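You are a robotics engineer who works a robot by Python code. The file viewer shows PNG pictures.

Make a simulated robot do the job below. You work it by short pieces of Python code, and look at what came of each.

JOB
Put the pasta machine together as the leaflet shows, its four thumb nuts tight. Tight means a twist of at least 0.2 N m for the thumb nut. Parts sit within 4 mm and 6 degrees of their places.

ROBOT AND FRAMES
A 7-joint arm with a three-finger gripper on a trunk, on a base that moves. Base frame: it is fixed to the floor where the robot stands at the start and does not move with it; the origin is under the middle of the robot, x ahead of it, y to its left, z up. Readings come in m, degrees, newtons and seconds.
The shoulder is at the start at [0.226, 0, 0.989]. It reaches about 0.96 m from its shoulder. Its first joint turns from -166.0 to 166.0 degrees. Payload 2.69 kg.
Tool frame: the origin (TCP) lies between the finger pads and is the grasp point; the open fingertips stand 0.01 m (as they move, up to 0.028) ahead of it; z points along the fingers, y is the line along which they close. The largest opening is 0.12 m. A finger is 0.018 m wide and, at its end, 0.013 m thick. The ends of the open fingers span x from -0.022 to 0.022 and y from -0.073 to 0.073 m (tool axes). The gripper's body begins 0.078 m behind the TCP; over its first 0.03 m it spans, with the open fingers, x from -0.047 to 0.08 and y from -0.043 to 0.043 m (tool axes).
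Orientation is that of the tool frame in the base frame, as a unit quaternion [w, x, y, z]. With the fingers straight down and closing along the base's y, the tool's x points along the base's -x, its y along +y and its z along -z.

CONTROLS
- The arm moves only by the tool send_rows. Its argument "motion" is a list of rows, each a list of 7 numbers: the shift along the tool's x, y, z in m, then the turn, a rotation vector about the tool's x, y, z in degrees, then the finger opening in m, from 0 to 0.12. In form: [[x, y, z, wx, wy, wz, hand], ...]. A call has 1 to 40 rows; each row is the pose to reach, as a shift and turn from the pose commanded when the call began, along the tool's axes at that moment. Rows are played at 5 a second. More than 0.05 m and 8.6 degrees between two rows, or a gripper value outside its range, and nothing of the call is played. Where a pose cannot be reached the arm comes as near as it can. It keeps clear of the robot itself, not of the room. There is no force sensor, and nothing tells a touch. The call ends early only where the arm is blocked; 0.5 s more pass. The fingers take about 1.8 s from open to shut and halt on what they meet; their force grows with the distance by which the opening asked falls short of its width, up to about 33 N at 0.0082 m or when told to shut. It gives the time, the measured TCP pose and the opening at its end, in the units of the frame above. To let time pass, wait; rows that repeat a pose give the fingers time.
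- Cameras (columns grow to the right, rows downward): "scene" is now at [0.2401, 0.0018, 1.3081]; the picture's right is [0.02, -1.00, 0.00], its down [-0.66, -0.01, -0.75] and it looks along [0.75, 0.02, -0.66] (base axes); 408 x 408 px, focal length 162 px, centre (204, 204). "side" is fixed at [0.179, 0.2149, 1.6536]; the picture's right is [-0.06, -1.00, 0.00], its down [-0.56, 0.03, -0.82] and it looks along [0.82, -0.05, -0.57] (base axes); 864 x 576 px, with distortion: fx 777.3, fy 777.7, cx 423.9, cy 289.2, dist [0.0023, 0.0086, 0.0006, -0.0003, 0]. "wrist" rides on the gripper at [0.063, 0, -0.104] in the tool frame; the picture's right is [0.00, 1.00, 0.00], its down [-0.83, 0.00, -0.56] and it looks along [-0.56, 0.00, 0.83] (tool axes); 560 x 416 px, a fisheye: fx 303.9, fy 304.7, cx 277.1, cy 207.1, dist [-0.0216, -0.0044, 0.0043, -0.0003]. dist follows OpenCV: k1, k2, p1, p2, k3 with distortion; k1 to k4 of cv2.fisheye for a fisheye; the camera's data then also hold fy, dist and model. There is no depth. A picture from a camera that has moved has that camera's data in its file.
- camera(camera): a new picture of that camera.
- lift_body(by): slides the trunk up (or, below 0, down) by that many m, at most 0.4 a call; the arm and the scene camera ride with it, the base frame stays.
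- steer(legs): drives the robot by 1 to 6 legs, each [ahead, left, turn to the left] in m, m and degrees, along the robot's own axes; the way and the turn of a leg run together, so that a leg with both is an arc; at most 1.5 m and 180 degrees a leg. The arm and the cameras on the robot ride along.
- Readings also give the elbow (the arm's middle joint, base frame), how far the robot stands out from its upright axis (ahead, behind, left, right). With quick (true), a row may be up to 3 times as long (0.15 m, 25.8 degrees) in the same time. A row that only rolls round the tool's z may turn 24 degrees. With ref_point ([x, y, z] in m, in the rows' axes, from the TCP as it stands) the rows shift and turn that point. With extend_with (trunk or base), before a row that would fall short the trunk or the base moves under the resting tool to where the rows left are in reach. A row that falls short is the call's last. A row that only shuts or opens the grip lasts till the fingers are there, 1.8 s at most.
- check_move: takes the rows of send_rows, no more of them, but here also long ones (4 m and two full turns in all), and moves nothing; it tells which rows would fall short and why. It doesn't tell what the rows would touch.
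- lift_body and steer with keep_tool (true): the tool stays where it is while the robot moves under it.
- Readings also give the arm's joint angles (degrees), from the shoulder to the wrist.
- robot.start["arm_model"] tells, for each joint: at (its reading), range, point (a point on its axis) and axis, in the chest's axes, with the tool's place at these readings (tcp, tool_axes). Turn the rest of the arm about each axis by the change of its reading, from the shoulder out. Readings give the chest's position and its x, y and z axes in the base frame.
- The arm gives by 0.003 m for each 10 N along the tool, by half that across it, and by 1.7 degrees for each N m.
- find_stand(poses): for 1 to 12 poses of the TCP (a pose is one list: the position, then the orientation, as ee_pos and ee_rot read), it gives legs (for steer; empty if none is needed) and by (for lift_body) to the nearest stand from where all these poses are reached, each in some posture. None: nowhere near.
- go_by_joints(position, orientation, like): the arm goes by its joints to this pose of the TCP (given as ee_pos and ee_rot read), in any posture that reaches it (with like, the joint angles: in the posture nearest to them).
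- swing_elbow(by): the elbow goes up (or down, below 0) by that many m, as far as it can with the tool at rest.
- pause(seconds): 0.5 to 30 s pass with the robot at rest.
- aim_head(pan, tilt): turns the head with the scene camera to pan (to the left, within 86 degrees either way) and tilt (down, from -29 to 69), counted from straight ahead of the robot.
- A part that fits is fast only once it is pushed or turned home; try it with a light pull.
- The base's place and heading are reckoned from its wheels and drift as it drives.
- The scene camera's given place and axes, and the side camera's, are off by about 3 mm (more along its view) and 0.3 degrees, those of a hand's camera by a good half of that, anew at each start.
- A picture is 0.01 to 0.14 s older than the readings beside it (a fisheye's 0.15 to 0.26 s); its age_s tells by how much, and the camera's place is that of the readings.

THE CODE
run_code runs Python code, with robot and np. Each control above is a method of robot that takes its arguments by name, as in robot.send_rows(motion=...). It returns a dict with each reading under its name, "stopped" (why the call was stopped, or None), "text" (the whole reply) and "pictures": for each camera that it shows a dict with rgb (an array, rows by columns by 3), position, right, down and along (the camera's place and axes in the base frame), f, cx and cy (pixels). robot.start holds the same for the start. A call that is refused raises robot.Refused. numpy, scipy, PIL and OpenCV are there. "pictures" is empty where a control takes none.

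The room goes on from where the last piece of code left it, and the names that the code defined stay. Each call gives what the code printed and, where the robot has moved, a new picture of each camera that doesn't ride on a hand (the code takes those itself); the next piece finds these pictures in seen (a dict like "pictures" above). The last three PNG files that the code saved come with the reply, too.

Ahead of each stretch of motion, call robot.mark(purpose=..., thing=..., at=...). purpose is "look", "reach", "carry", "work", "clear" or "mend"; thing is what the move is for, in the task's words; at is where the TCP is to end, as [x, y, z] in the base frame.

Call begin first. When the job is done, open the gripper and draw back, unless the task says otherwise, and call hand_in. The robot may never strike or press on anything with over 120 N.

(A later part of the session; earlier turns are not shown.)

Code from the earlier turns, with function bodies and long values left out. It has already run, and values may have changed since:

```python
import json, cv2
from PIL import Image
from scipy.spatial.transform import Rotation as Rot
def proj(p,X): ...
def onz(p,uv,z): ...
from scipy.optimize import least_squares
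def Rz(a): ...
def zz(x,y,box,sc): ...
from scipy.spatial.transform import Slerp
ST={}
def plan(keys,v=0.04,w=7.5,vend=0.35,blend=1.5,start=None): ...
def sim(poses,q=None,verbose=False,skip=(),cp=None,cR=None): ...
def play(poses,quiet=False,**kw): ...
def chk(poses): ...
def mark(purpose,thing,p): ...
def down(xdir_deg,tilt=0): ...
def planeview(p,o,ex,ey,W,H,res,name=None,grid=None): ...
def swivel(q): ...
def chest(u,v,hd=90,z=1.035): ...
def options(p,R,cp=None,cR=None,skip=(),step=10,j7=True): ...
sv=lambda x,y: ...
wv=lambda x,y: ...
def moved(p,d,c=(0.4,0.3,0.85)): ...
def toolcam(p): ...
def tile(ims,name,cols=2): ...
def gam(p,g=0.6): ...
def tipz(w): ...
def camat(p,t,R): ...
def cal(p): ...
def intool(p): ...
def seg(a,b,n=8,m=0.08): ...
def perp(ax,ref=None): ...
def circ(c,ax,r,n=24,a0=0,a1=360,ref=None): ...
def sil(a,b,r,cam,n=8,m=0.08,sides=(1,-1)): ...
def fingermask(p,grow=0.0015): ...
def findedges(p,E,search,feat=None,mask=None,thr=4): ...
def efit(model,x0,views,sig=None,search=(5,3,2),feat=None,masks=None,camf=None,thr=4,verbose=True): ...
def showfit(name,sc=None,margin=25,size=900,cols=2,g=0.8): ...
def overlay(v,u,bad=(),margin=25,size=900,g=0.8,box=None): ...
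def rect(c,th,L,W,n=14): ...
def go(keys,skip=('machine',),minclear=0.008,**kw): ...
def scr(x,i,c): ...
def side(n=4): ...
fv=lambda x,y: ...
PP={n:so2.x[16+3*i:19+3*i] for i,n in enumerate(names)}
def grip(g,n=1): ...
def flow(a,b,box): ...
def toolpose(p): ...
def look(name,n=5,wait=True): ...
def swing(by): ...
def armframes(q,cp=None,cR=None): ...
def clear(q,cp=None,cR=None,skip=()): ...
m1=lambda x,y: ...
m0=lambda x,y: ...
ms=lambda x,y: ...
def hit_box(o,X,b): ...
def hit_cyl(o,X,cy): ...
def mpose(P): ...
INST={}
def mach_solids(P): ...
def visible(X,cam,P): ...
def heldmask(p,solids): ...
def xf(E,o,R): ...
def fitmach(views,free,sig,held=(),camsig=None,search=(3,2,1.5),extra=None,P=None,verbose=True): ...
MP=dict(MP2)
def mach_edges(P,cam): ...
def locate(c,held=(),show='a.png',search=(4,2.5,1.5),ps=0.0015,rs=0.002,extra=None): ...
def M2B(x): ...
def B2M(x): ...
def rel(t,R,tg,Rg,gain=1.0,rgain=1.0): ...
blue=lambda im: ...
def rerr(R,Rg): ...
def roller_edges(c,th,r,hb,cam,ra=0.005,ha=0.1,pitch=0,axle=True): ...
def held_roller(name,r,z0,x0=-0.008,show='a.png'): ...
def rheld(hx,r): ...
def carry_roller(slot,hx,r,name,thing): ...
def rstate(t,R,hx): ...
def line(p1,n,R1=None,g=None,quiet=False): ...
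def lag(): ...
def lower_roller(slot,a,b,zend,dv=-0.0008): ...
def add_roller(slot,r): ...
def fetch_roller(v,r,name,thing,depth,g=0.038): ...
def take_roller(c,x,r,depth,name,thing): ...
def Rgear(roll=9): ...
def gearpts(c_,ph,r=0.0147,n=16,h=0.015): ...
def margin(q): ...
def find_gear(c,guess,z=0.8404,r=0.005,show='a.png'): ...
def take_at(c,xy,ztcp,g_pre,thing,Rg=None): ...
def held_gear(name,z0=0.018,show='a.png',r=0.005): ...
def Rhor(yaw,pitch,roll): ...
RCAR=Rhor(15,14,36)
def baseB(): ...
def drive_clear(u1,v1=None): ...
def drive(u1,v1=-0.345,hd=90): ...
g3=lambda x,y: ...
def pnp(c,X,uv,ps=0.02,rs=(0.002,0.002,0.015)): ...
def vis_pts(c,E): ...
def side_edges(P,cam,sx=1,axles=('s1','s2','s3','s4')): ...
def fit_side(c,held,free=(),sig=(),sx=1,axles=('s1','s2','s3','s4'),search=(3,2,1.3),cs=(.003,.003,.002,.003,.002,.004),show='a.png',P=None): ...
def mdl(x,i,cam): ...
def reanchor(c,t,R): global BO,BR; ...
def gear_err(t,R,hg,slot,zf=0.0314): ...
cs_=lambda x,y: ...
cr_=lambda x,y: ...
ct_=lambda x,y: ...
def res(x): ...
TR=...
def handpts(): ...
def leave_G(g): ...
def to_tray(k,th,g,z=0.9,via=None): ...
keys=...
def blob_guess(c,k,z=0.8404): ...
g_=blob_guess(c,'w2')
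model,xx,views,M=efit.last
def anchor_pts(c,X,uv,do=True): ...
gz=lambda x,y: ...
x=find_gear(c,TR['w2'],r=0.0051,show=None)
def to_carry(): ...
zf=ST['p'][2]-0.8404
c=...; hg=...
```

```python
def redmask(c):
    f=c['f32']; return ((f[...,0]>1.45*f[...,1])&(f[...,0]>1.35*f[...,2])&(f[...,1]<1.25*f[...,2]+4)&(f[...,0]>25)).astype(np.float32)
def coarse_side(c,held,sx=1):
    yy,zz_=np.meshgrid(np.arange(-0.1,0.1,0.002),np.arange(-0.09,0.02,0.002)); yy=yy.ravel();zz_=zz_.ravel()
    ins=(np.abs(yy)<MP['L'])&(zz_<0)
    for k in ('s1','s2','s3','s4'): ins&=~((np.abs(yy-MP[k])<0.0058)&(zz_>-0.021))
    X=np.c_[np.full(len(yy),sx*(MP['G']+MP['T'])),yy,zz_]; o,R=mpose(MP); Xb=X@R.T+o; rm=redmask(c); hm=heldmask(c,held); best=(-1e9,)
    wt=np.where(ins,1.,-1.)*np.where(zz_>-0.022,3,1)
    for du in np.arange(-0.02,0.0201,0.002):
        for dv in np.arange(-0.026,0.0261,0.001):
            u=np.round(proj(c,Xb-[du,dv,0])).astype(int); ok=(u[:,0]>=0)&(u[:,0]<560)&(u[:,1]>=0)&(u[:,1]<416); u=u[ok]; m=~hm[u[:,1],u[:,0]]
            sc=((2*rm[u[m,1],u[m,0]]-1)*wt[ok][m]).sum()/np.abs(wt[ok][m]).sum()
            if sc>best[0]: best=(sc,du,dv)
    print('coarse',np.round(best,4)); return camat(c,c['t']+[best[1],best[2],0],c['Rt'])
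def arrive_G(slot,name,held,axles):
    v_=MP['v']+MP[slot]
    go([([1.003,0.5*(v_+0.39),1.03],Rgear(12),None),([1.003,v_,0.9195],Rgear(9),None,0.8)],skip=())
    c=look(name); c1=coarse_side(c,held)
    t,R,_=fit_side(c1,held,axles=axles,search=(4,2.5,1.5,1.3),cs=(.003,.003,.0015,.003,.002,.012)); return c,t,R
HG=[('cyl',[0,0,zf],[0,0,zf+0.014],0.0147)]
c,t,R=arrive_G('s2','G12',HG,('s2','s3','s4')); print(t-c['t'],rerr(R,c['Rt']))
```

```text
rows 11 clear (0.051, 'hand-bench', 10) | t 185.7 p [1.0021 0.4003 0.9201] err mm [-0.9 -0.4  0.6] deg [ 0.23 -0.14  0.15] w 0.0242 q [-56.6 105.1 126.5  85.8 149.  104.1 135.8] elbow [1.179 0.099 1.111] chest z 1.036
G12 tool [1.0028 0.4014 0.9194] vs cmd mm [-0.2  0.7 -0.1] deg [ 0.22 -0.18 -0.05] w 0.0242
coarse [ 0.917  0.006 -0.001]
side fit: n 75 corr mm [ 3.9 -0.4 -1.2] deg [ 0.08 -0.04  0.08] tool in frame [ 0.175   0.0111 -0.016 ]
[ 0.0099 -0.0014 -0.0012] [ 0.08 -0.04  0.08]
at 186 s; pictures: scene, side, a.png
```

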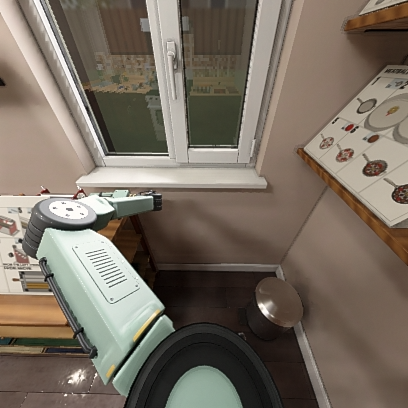

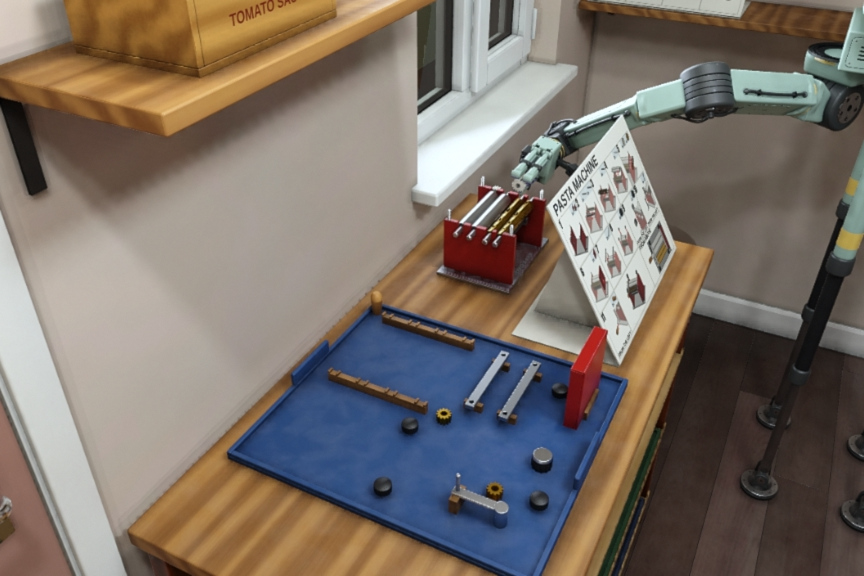

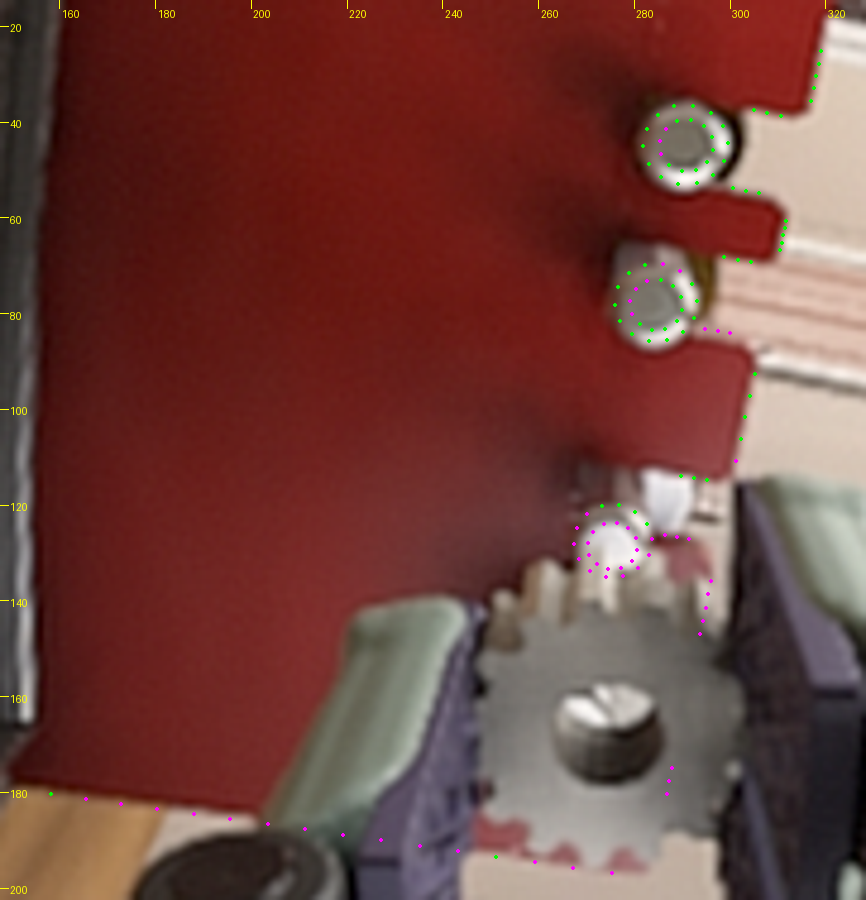

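```python
def put_gear(slot,c,t,R,hg,zf,held,axles,nm,thing):
    reanchor(c,t,R); zi=zf+0.014
    e=gear_err(t,R,hg,slot,zi)
    p1=ST['pc']+np.array([0.1058,-0.0008,0])-e
    go([(p1+[0.012,0,0],None,None),(p1,None,None,0.6)],v=0.014,blend=1.0,skip=())
    c=look(nm+'a'); t,R,_=fit_side(c,held,axles=axles,cs=(.001,.001,.001,.002,.002,.004),show=None); e=gear_err(t,R,hg,slot,zi)
    if np.abs(e[1:]).max()>0.003: return None
    mark('work',thing,M2B([0.083+zi,MP[slot],-0.016]))
    p1=ST['pc']+np.array([0,-e[1],-e[2]]); d1=0.0975-e[0]; l0=lag()[0]
    play([(p1+[f*d1,0,0],ST['Rc'],0.0) for f in (0,0.2,0.6,1)])
    if lag()[0]-l0>0.0022: print('RESISTS'); return None
    line(p1+[0.0825-e[0],0,0],4)
    c=look(nm+'b'); t,R,_=fit_side(c,held,axles=axles,cs=(.001,.001,.001,.002,.002,.004)); return gear_err(t,R,hg,slot,zi)
e=put_gear('s2',c,t,R,hg,zf,HG,('s3','s4'),'G13','white gear')
```

```text
re-anchored by [ 9.9 -1.4 -1.2] 0.08
gear face x 0.1429 off axis mm [-0.33 -0.15] tilt [ 0.3  -0.22  0.06]
rows 6 clear (0.051, 'hand-bench', 0) | t 187.8 p [0.9763 0.3983 0.92  ] err mm [ 0.5 -0.5  0.4] deg [-0.17  0.    0.05] w 0.0242 q [-57.7 105.1 128.1  81.9 149.6  99.  137.1] elbow [1.185 0.089 1.108] chest z 1.036
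G13a tool [0.9767 0.3989 0.9193] vs cmd mm [ 1.   0.1 -0.3] deg [-0.36 -0.32 -0.11] w 0.0242
side fit: n 70 corr mm [-0.3  0.7 -0.7] deg [ 0.13 -0.03 -0.09] tool in frame [ 0.1388  0.0108 -0.0155]
gear face x 0.1067 off axis mm [-0.57  0.24] tilt [-0.24 -0.35 -0.09]
t 189.6 p [0.9668 0.4005 0.9199] err mm [0.3 1.1 0.5] deg [-0.18 -0.19  0.11] w 0.0242 q [-57.8 105.  128.4  80.5 149.6  97.6 137.5] elbow [1.183 0.088 1.104] chest z 1.036
t 190.7 p [0.9524 0.3994 0.9197] err mm [0.8 0.  0.3] deg [-0.18 -0.19  0.11] w 0.0242 q [-58.5 103.8 128.   78.5 151.1  96.1 138.5] elbow [1.181 0.087 1.103] chest z 1.038
G13b tool [0.9528 0.3998 0.9198] vs cmd mm [1.3 0.4 0.4] deg [-0.3  -0.14  0.12] w 0.0242
side fit: n 50 corr mm [ 0.8  0.3 -1. ] deg [-0.03 -0.02 -0.28] tool in frame [ 0.116   0.0112 -0.0153]
gear face x 0.0839 off axis mm [-0.15  0.56] tilt [-0.33 -0.15 -0.05]
at 191 s; pictures: scene, side, a.png
```

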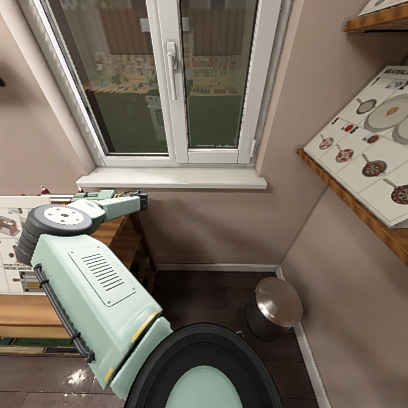

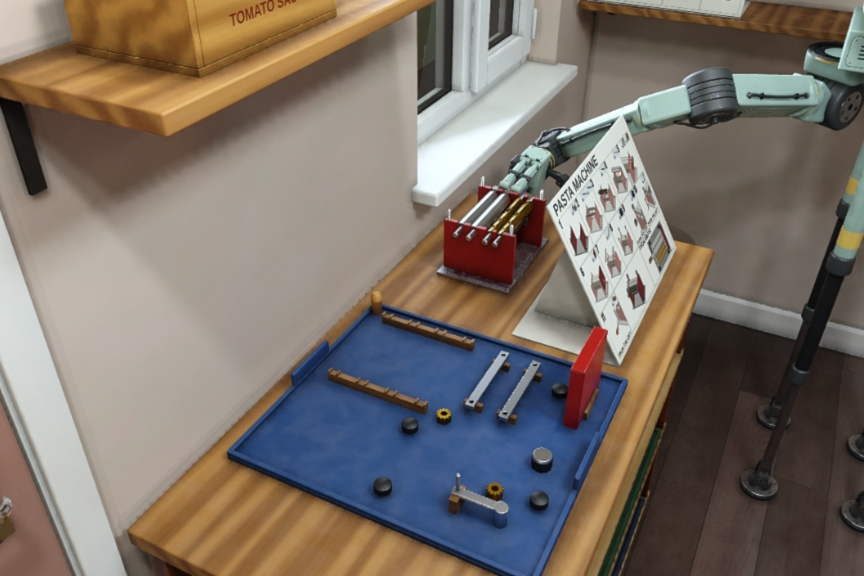

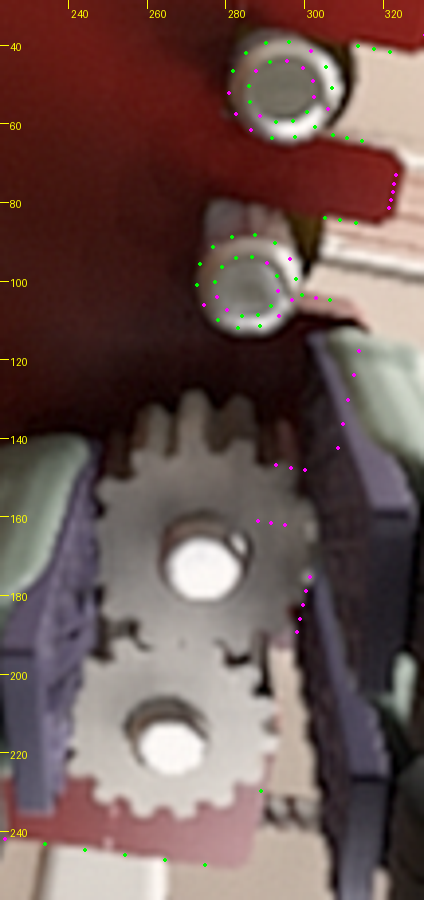

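```python
def release_G(slot,thing,g,r):
    mark('clear',thing,[1.0,ST['pc'][1],0.93]); p0=ST['pc']
    play([(p0,ST['Rc'],g)],quiet=True); INST['g'+slot[1]]=('cyl',[0.083,MP['a'+slot],MP['az']],[0.097,MP['a'+slot],MP['az']],r)
    b=baseB()[0]
    return go([(p0+[0.03,0,0],None,g+0.004,0.45),([1.0,0.5*(p0[1]+0.4),1.04],Rgear(12),0.04),([b-0.475,0.40,1.16],RCAR,0.04)],skip=(),blend=1.0)
release_G('s2','white gear',0.035,0.0147)
mark('reach','brass gear',[TR['b1'][0],TR['b1'][1],0.8586])
if drive(0.90,-0.358):
    keys=to_tray('b1',-10,0.04); ps=plan(keys); print(len(ps),sim(ps),chk(ps))
    go(keys,skip=(),minclear=0.03)
    c=look('G14'); g_=blob_guess(c,'b1'); print(g_); x=find_gear(c,g_,r=0.0051,show=None)
    model,xx,views,M=efit.last; overlay(c,proj(c,model(xx,0,None)[:,:3]),box=(120,0,440,300),size=1000).save('a.png')
```

```text
rows 11 clear (0.051, 'hand-bench', 0) | t 194.5 p [1.0005 0.4008 1.1615] err mm [-0.   0.8  1.5] deg [-0.12  0.01  0.02] w 0.0386 q [-77.1 114.8  86.9  91.4 141.1  90.3 146.4] elbow [ 1.159 -0.014  1.19 ] chest z 1.037
drive clearance (0.08, 'hand-leaf')
None base [ 0.8886 -0.3641  1.0359] 91.09
t 199.3 p [0.4101 0.3768 1.1608] err mm [0. 0. 0.] deg [0. 0. 0.] w 0.0386 q [-77.1 114.9  86.9  91.4 141.1  90.3 146.4] elbow [ 0.573 -0.038  1.19 ] chest z 1.036
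18 (array([-77.4965,  87.6096,  67.5451,  58.8929, 104.2064, 107.7407, 122.408 ]), np.float64(0.0), (0.083, 'fore-leaf', 0)) every row is in reach
rows 18 clear (0.083, 'fore-leaf', 0) | t 203.2 p [0.3766 0.2716 0.9021] err mm [2.4 0.7 2.1] deg [-0.06  0.34  0.11] w 0.0386 q [-79.9  95.9  82.6  59.5  89.1  99.3 121. ] elbow [ 0.539 -0.046  1.079] chest z 1.036
G14 tool [0.3762 0.2719 0.9014] vs cmd mm [2.  1.  1.4] deg [ 0.04  0.44 -0.08] w 0.0386
[0.3695 0.2526]
n 18 med px 0.33 x [0.3695 0.2523] sd [0.0001 0.0001]
at 204 s; pictures: scene, side, a.png
```

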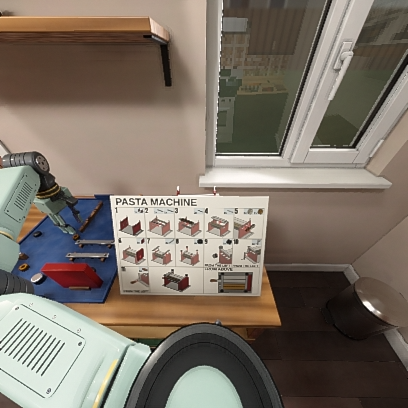

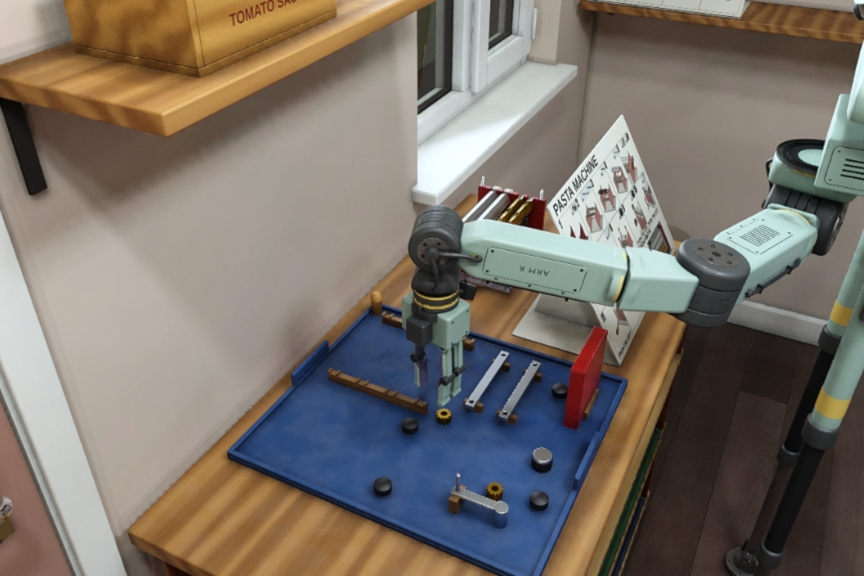

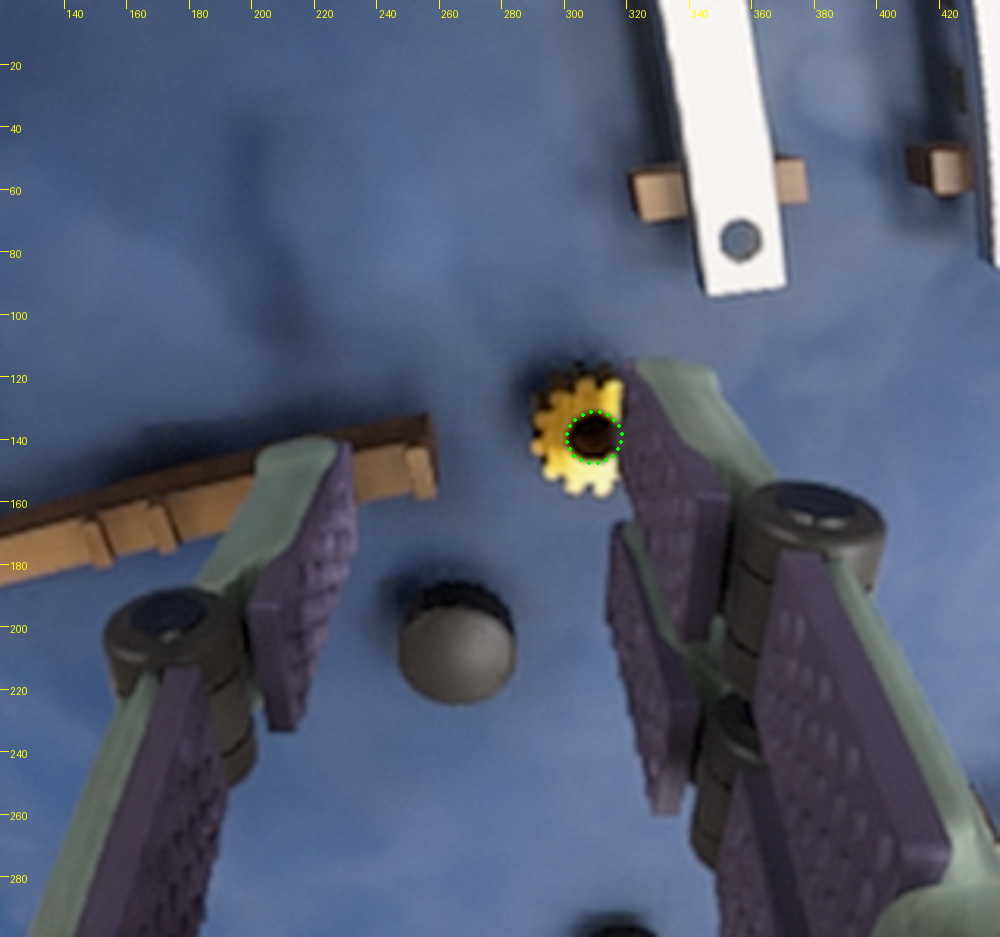

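```python
c=anchor_pts(c,[TR['b1'],PP['h1'],TR['n2']+[0,0,0.0005],[0.46,0.2417+0.0072,0.8477]],[gz(594,437),gz(741,240),gz(457,655),gz(660,0)],do=False) if False else c
d=onz(c,[gz(660,0),gz(706,294)],0.8477); yawb=np.degrees(np.arctan2(d[0,1]-d[1,1],d[0,0]-d[1,0])); print('bar yaw',yawb)
A=Rz(-yawb); g0=np.r_[x,0.8404]; t=A@(c['t']-g0)+TR['b1']; R=A@c['Rt']
reanchor(c,t,R); c=camat(c,t,R); print(baseB(),np.degrees(np.arctan2(ST['cR'][1,0],ST['cR'][0,0])))
print('h1',onz(c,gz(741,240),0.8477),'rack',onz(c,gz(431,412),0.8265),onz(c,[gz(436,497),gz(430,445)],0.845),'bar end',onz(c,[gz(706,294),gz(786,286)],0.8477),'nut',onz(c,gz(457,655),0.8405))
x=efit(lambda x,i,cam:circ([x[0],x[1],0.8404],[0,0,1],0.0048,20),TR['b1'][:2],[c],[.005,.005],search=(3,1.5))
tg=np.r_[x,0.8586]; mark('reach','brass gear',tg)
p1,R1=rel(c['t'],c['Rt'],tg,down(-42))
go([(p1+[0,0,0.028],R1,0.034),(p1,R1,0.032,0.35)],v=0.03,blend=1.0,skip=())
c=look('G15',wait=False); overlay(c,np.zeros((0,2)),box=(180,80,380,260),size=800).save('a.png')
```

```text
bar yaw 1.3378515717194006
re-anchored by [ 3.7 18.3  0. ] -1.34
[ 0.8791 -0.3565  1.0355] 89.75229104277622
h1 [0.4075 0.2411 0.8477] rack [0.3787 0.3012 0.8265] [[0.3685 0.3015 0.845 ]
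 [0.3788 0.3002 0.845 ]] bar end [[0.3988 0.2483 0.8477]
 [0.3985 0.2341 0.8477]] nut [0.3302 0.3059 0.8405]
n 13 med px 0.15 x [0.3728 0.271 ] sd [0.0001 0.0001]
rows 9 clear (0.086, 'fore-cover', 8) | t 206.1 p [0.3718 0.27   0.8574] err mm [ 1.  -0.   0.2] deg [ 0.12  0.02 -0.15] w 0.0322 q [-83.   92.5  84.3  62.2  90.1  96.6 152.4] elbow [ 0.529 -0.054  1.054] chest z 1.036
G15 tool [0.3717 0.2708 0.8577] vs cmd mm [1.  0.8 0.5] deg [ 0.15 -0.13 -0.23] w 0.0322
at 206 s; pictures: scene, side, a.png
```

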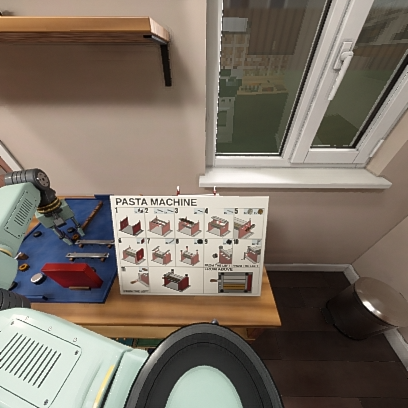

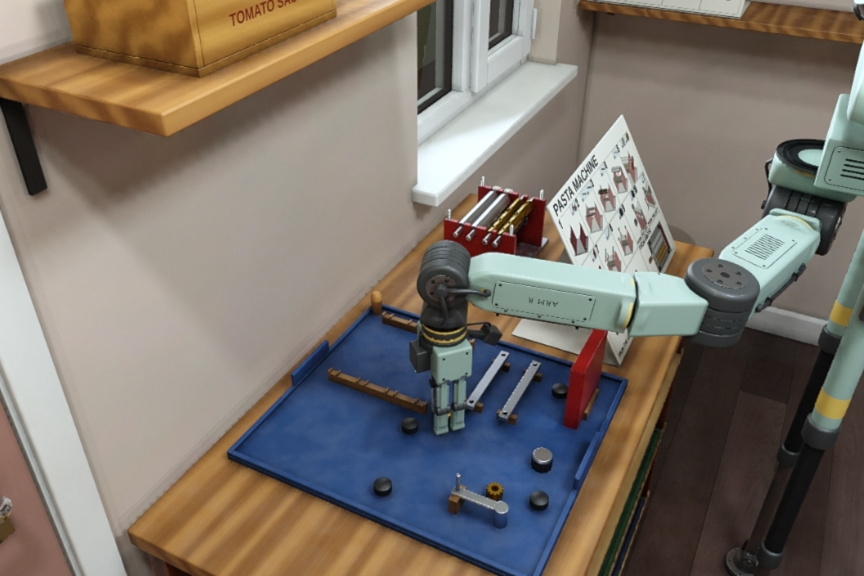

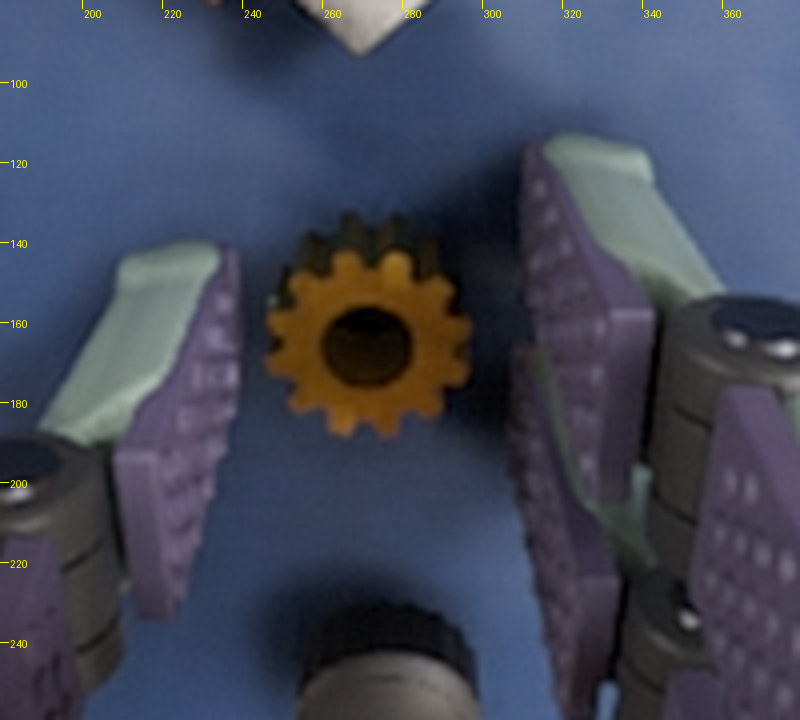

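```python
grip(0.0); zf=(ST['p'][2]+c['t'][2])/2-0.8404; print(zf)
mark('carry','brass gear',M2B([0.115,MP['s3'],-0.016]))
if 0.017<ST['w']<0.021 and to_carry():
    c=look('G16',wait=False); hg=held_gear('G16',zf,show='b.png')
    if drive(1.458,-0.35):
        HG=[('cyl',[0,0,zf],[0,0,zf+0.014],0.0118)]
        c,t,R=arrive_G('s3','G17',HG,('s3','s4')); print(t-c['t'],rerr(R,c['Rt']))
```

```text
t 207.1 p [0.3718 0.27   0.8574] err mm [ 1.  -0.   0.2] deg [ 0.12  0.02 -0.15] w 0.0186 q [-83.   92.5  84.3  62.3  90.1  96.6 152.4] elbow [ 0.529 -0.054  1.054] chest z 1.036
0.017128022173706903
rows 16 clear (0.085, 'wrist-shelf', 8) | t 211.4 p [0.4045 0.4011 1.1596] err mm [ 0.4  1.1 -0.4] deg [0.01 0.03 0.14] w 0.0186 q [-75.6 116.5  90.4  88.  139.5  87.9 145. ] elbow [ 0.578 -0.018  1.199] chest z 1.038
G16 tool [0.4044 0.4016 1.1595] vs cmd mm [ 0.3  1.6 -0.5] deg [ 0.15 -0.02 -0.03] w 0.0186
n 18 med px 0.2 x [0.0015 0.0005 0.0055] sd [0.0001 0.0001 0.0001]
drive clearance (0.083, 'fore-leaf')
None base [ 1.473  -0.3463  1.0378] 91.25
t 216.6 p [0.9791 0.3984 1.1604] err mm [0. 0. 0.] deg [0. 0. 0.] w 0.0186 q [-75.7 116.6  90.4  88.1 139.4  87.9 145. ] elbow [ 1.162 -0.015  1.198] chest z 1.038
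rows 11 clear (0.051, 'hand-bench', 10) | t 219.1 p [1.0032 0.3694 0.9205] err mm [0.2 0.2 1. ] deg [ 0.03  0.09 -0.14] w 0.0186 q [-60.1 106.  126.2  91.1 150.2 104.9 134.5] elbow [1.173 0.072 1.118] chest z 1.038
G17 tool [1.0031 0.3701 0.9198] vs cmd mm [0.1 0.9 0.3] deg [ 0.01 -0.21 -0.24] w 0.0186
coarse [ 0.8428 -0.01    0.005 ]
side fit: n 76 corr mm [10.4 -2.6 -0.5] deg [-0.04  0.02 -1.3 ] tool in frame [ 0.1659 -0.0164 -0.0148]
[ 0.0004  0.0024 -0.0005] [-0.04  0.02 -1.3 ]
at 220 s; pictures: scene, side, b.png, a.png
```

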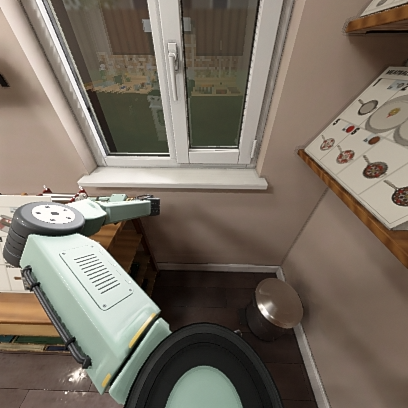

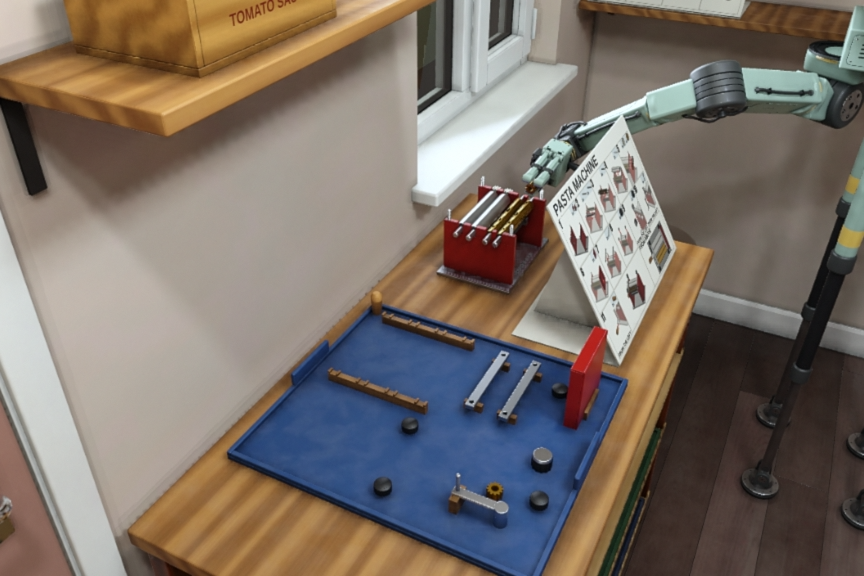

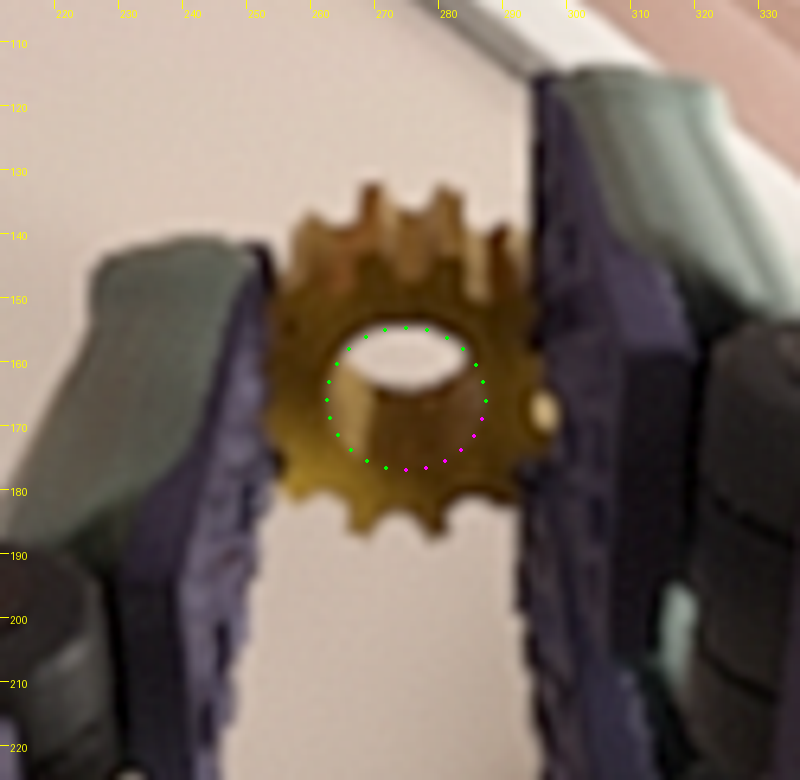

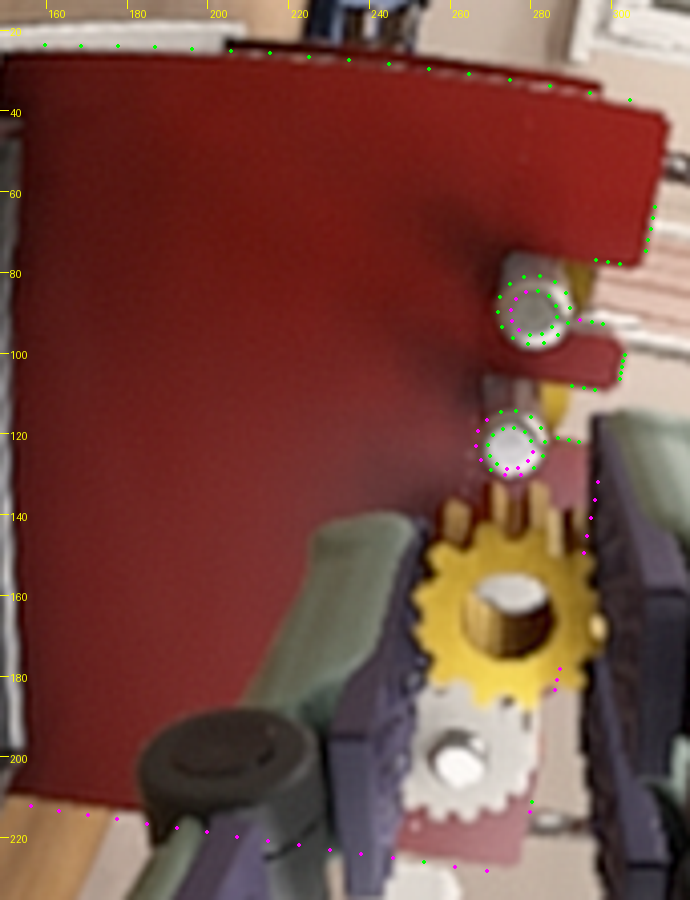

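```python
_se=side_edges
def side_edges(P,cam,sx=1,axles=('s1','s2','s3','s4')):
    G,T,L,H=[P[k] for k in ('G','T','L','H')]; xo,xi=sx*(G+T),sx*G; E=[]
    ys=[L]+[P[k]+d for k in ('s1','s2','s3','s4') for d in (P['sw2'],-P['sw2'])]+[-L]; cm=side_edges.cam
    for j in range(0,10,2):
        a,b=(0.057 if j==0 else ys[j]-0.002),(-0.057 if j==8 else ys[j+1]+0.002); E.append(seg([xo if cm[2]<0 else xi,a,0],[xo if cm[2]<0 else xi,b,0],5,0.1))
        for y_,mat in ((ys[j],-1),(ys[j+1],1)):
            far=(cm[1]-y_)*mat<0; x_=xi if far else xo
            if abs(y_)<L: E.append(seg([x_,y_,-0.003],[x_,y_,-0.0075],3,0.1))
            elif not far: E.append(seg([x_,y_,-0.003],[x_,y_,-H+0.004],16,0.03))
            else: E+=[seg([x_,y_,-0.068],[x_,y_,-H+0.004],8,0.03),seg([-xo,y_,-0.004],[-xo,y_,-0.09],8,0.03)]
    for k in axles:
        xe=sx*P['ha']+P['x'+k]; E+=[circ([xe,P['a'+k],P['az']],[1,0,0],P['rf'],12),circ([xe-sx*0.002,P['a'+k],P['az']],[1,0,0],0.005,14)]
    for k in ('1','2','3','4'):
        if 'g'+k in INST and sx==1: E.append(circ([P['ha']-0.0005,P['as'+k],P['az']],[1,0,0],0.0037,10))
    return np.vstack(E)
c1=camat(c,t,Rz(0.6)@R)
t,R,_=fit_side(c1,HG,axles=('s3','s4'),search=(3,2,1.3,1.3),cs=(.005,.005,.0015,.003,.002,.015),show=None); print(t-c['t'],rerr(R,c['Rt']))
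model,xx,views,M=efit.last; u=proj(views[0],model(xx,0,None)[:,:3]); overlay(c,u[M[0][2]],u[~M[0][2]],box=(140,10,330,235),size=1300).save('a.png')
hg=held_gear('G17',zf,show='b.png',r=0.0052)
```

```text
side fit: n 80 corr mm [ 2.8 -0.2 -0.3] deg [ 0.03 -0.   -0.16] tool in frame [ 0.1687 -0.0166 -0.0152]
[ 0.0032  0.0022 -0.0008] [-0.01  0.02 -0.86]
n 24 med px 0.08 x [0.0016 0.0002 0.0053] sd [0.0001 0.0001 0.    ]
at 220 s; pictures: a.png, b.png
```

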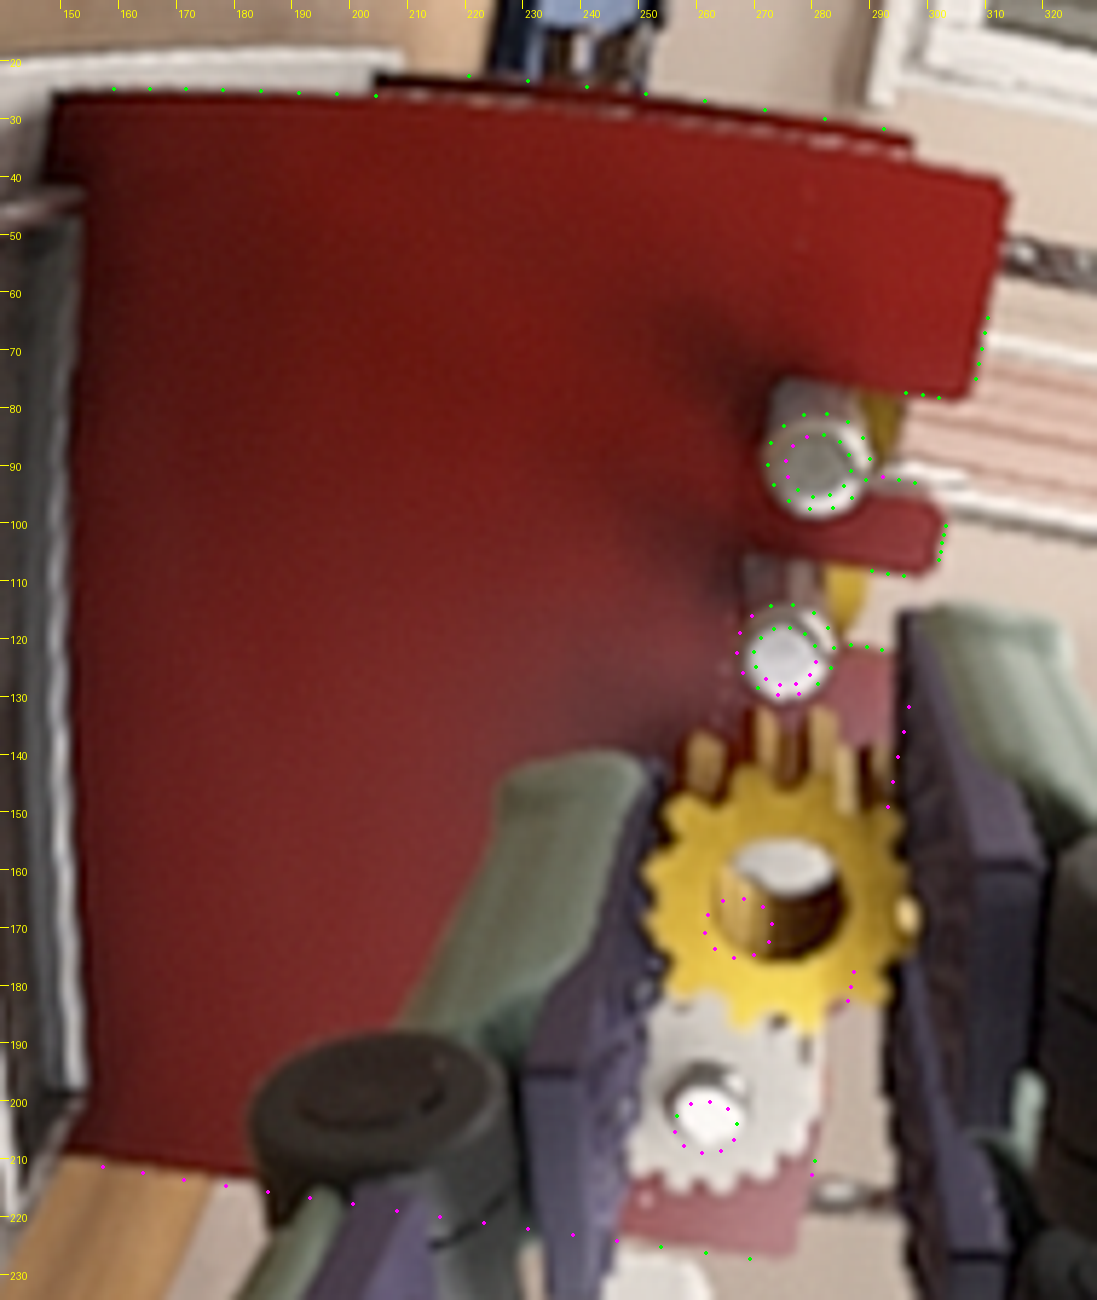

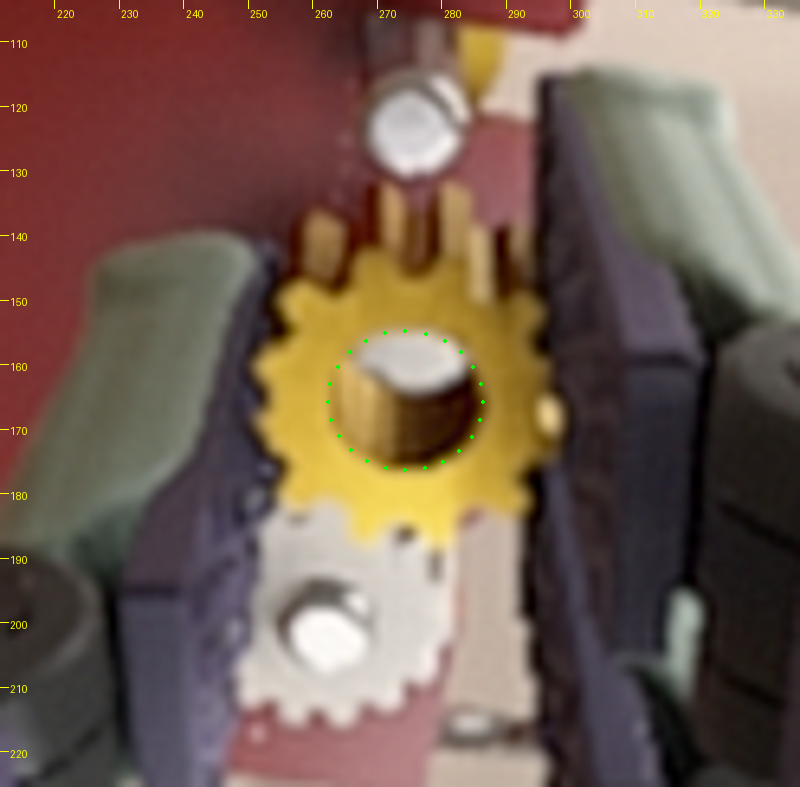

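```python
def fingermask(p,grow=0.0005):
    c=intool(p); w=p['w']; m=np.zeros(p['rgb'].shape[:2],np.uint8); z=tipz(w)
    for x0,x1,sg_ in ((-0.009,0.009,-1),(0.004,0.022,1),(-0.022,-0.004,1)):
        for pts in ([(w/2,z),(w/2+0.013,z),(w/2+0.017,z-0.042),(w/2,z-0.042)],[(w/2+0.004,z-0.04),(w/2+0.018,z-0.039),(w/2+0.0225,z-0.047),(0.037,-0.078),(0.018,-0.078),(w/2+0.002,z-0.052)]):
            P=np.array([[x,sg_*y,zz_] for x in (x0-grow,x1+grow) for y,zz_ in pts]); P=np.vstack([P,(P[:,None]+P[None]).reshape(-1,3)/2])
            cv2.fillConvexPoly(m,cv2.convexHull(np.round(proj(c,P)).astype(np.int32)),1)
    m[318:]=1
    return cv2.dilate(m,np.ones((7,7),np.uint8))>0
im=gam(c,0.7)['rgb'].copy(); m=fingermask(c); im[m&~(cv2.erode(m.astype(np.uint8),np.ones((3,3)))>0)]=(0,255,0); Image.fromarray(im[80:340,100:460]).resize((1080,780)).save('b.png')
t,R,_=fit_side(camat(c,t,R),HG,axles=('s3','s4'),search=(2,1.5,1.3),cs=(.005,.005,.0015,.003,.002,.015),show=None); print(t-c['t'],rerr(R,c['Rt']))
e=put_gear('s3',c,t,R,hg,zf,HG,('s4',),'G18','brass gear')
```

```text
side fit: n 89 corr mm [ 1.2 -0.4 -0. ] deg [ 0.13 -0.03 -0.06] tool in frame [ 0.1699 -0.017  -0.0152]
[ 0.0044  0.0018 -0.0009] [ 0.12 -0.01 -0.92]
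re-anchored by [ 4.4  1.8 -0.9] -0.92
gear face x 0.1387 off axis mm [2.41 0.31] tilt [ 0.13 -0.22 -1.13]
rows 5 clear (0.05, 'hand-bench', 1) | t 221.6 p [0.9747 0.3679 0.9205] err mm [0.2 0.1 1.3] deg [ 0.03  0.09 -0.14] w 0.0186 q [-61.7 106.4 127.5  88.8 150.9 100.8 134.8] elbow [1.17  0.065 1.118] chest z 1.038
G18a tool [0.9761 0.3677 0.9197] vs cmd mm [ 1.7 -0.1  0.5] deg [-0.08 -0.18 -0.2 ] w 0.0186
side fit: n 70 corr mm [-0.5  0.2 -0.4] deg [ 0.13 -0.02 -0.01] tool in frame [ 0.138  -0.021  -0.0149]
gear face x 0.1068 off axis mm [-1.63  0.66] tilt [ 0.06 -0.2  -1.1 ]
t 223.2 p [0.9669 0.37   0.9177] err mm [ 1.8  0.6 -0.8] deg [ 0.03  0.09 -0.14] w 0.0186 q [-61.5 106.  128.1  87.  151.2  99.4 135.1] elbow [1.169 0.063 1.118] chest z 1.038
t 224.6 p [0.9513 0.3693 0.9191] err mm [ 1.2 -0.1  0.6] deg [-0.11  0.17 -0.13] w 0.0186 q [-61.9 105.9 128.7  85.2 151.6  97.2 135.4] elbow [1.167 0.06  1.117] chest z 1.038
G18b tool [0.9516 0.3696 0.9185] vs cmd mm [ 1.5  0.1 -0. ] deg [-0.16 -0.04 -0.24] w 0.0186
side fit: n 53 corr mm [-0.2  0.  -0.7] deg [ 0.2  -0.03  0.01] tool in frame [ 0.1138 -0.0193 -0.0163]
gear face x 0.0827 off axis mm [ 0.07 -0.77] tilt [ 0.05 -0.07 -1.13]
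at 225 s; pictures: scene, side, b.png, a.png
```

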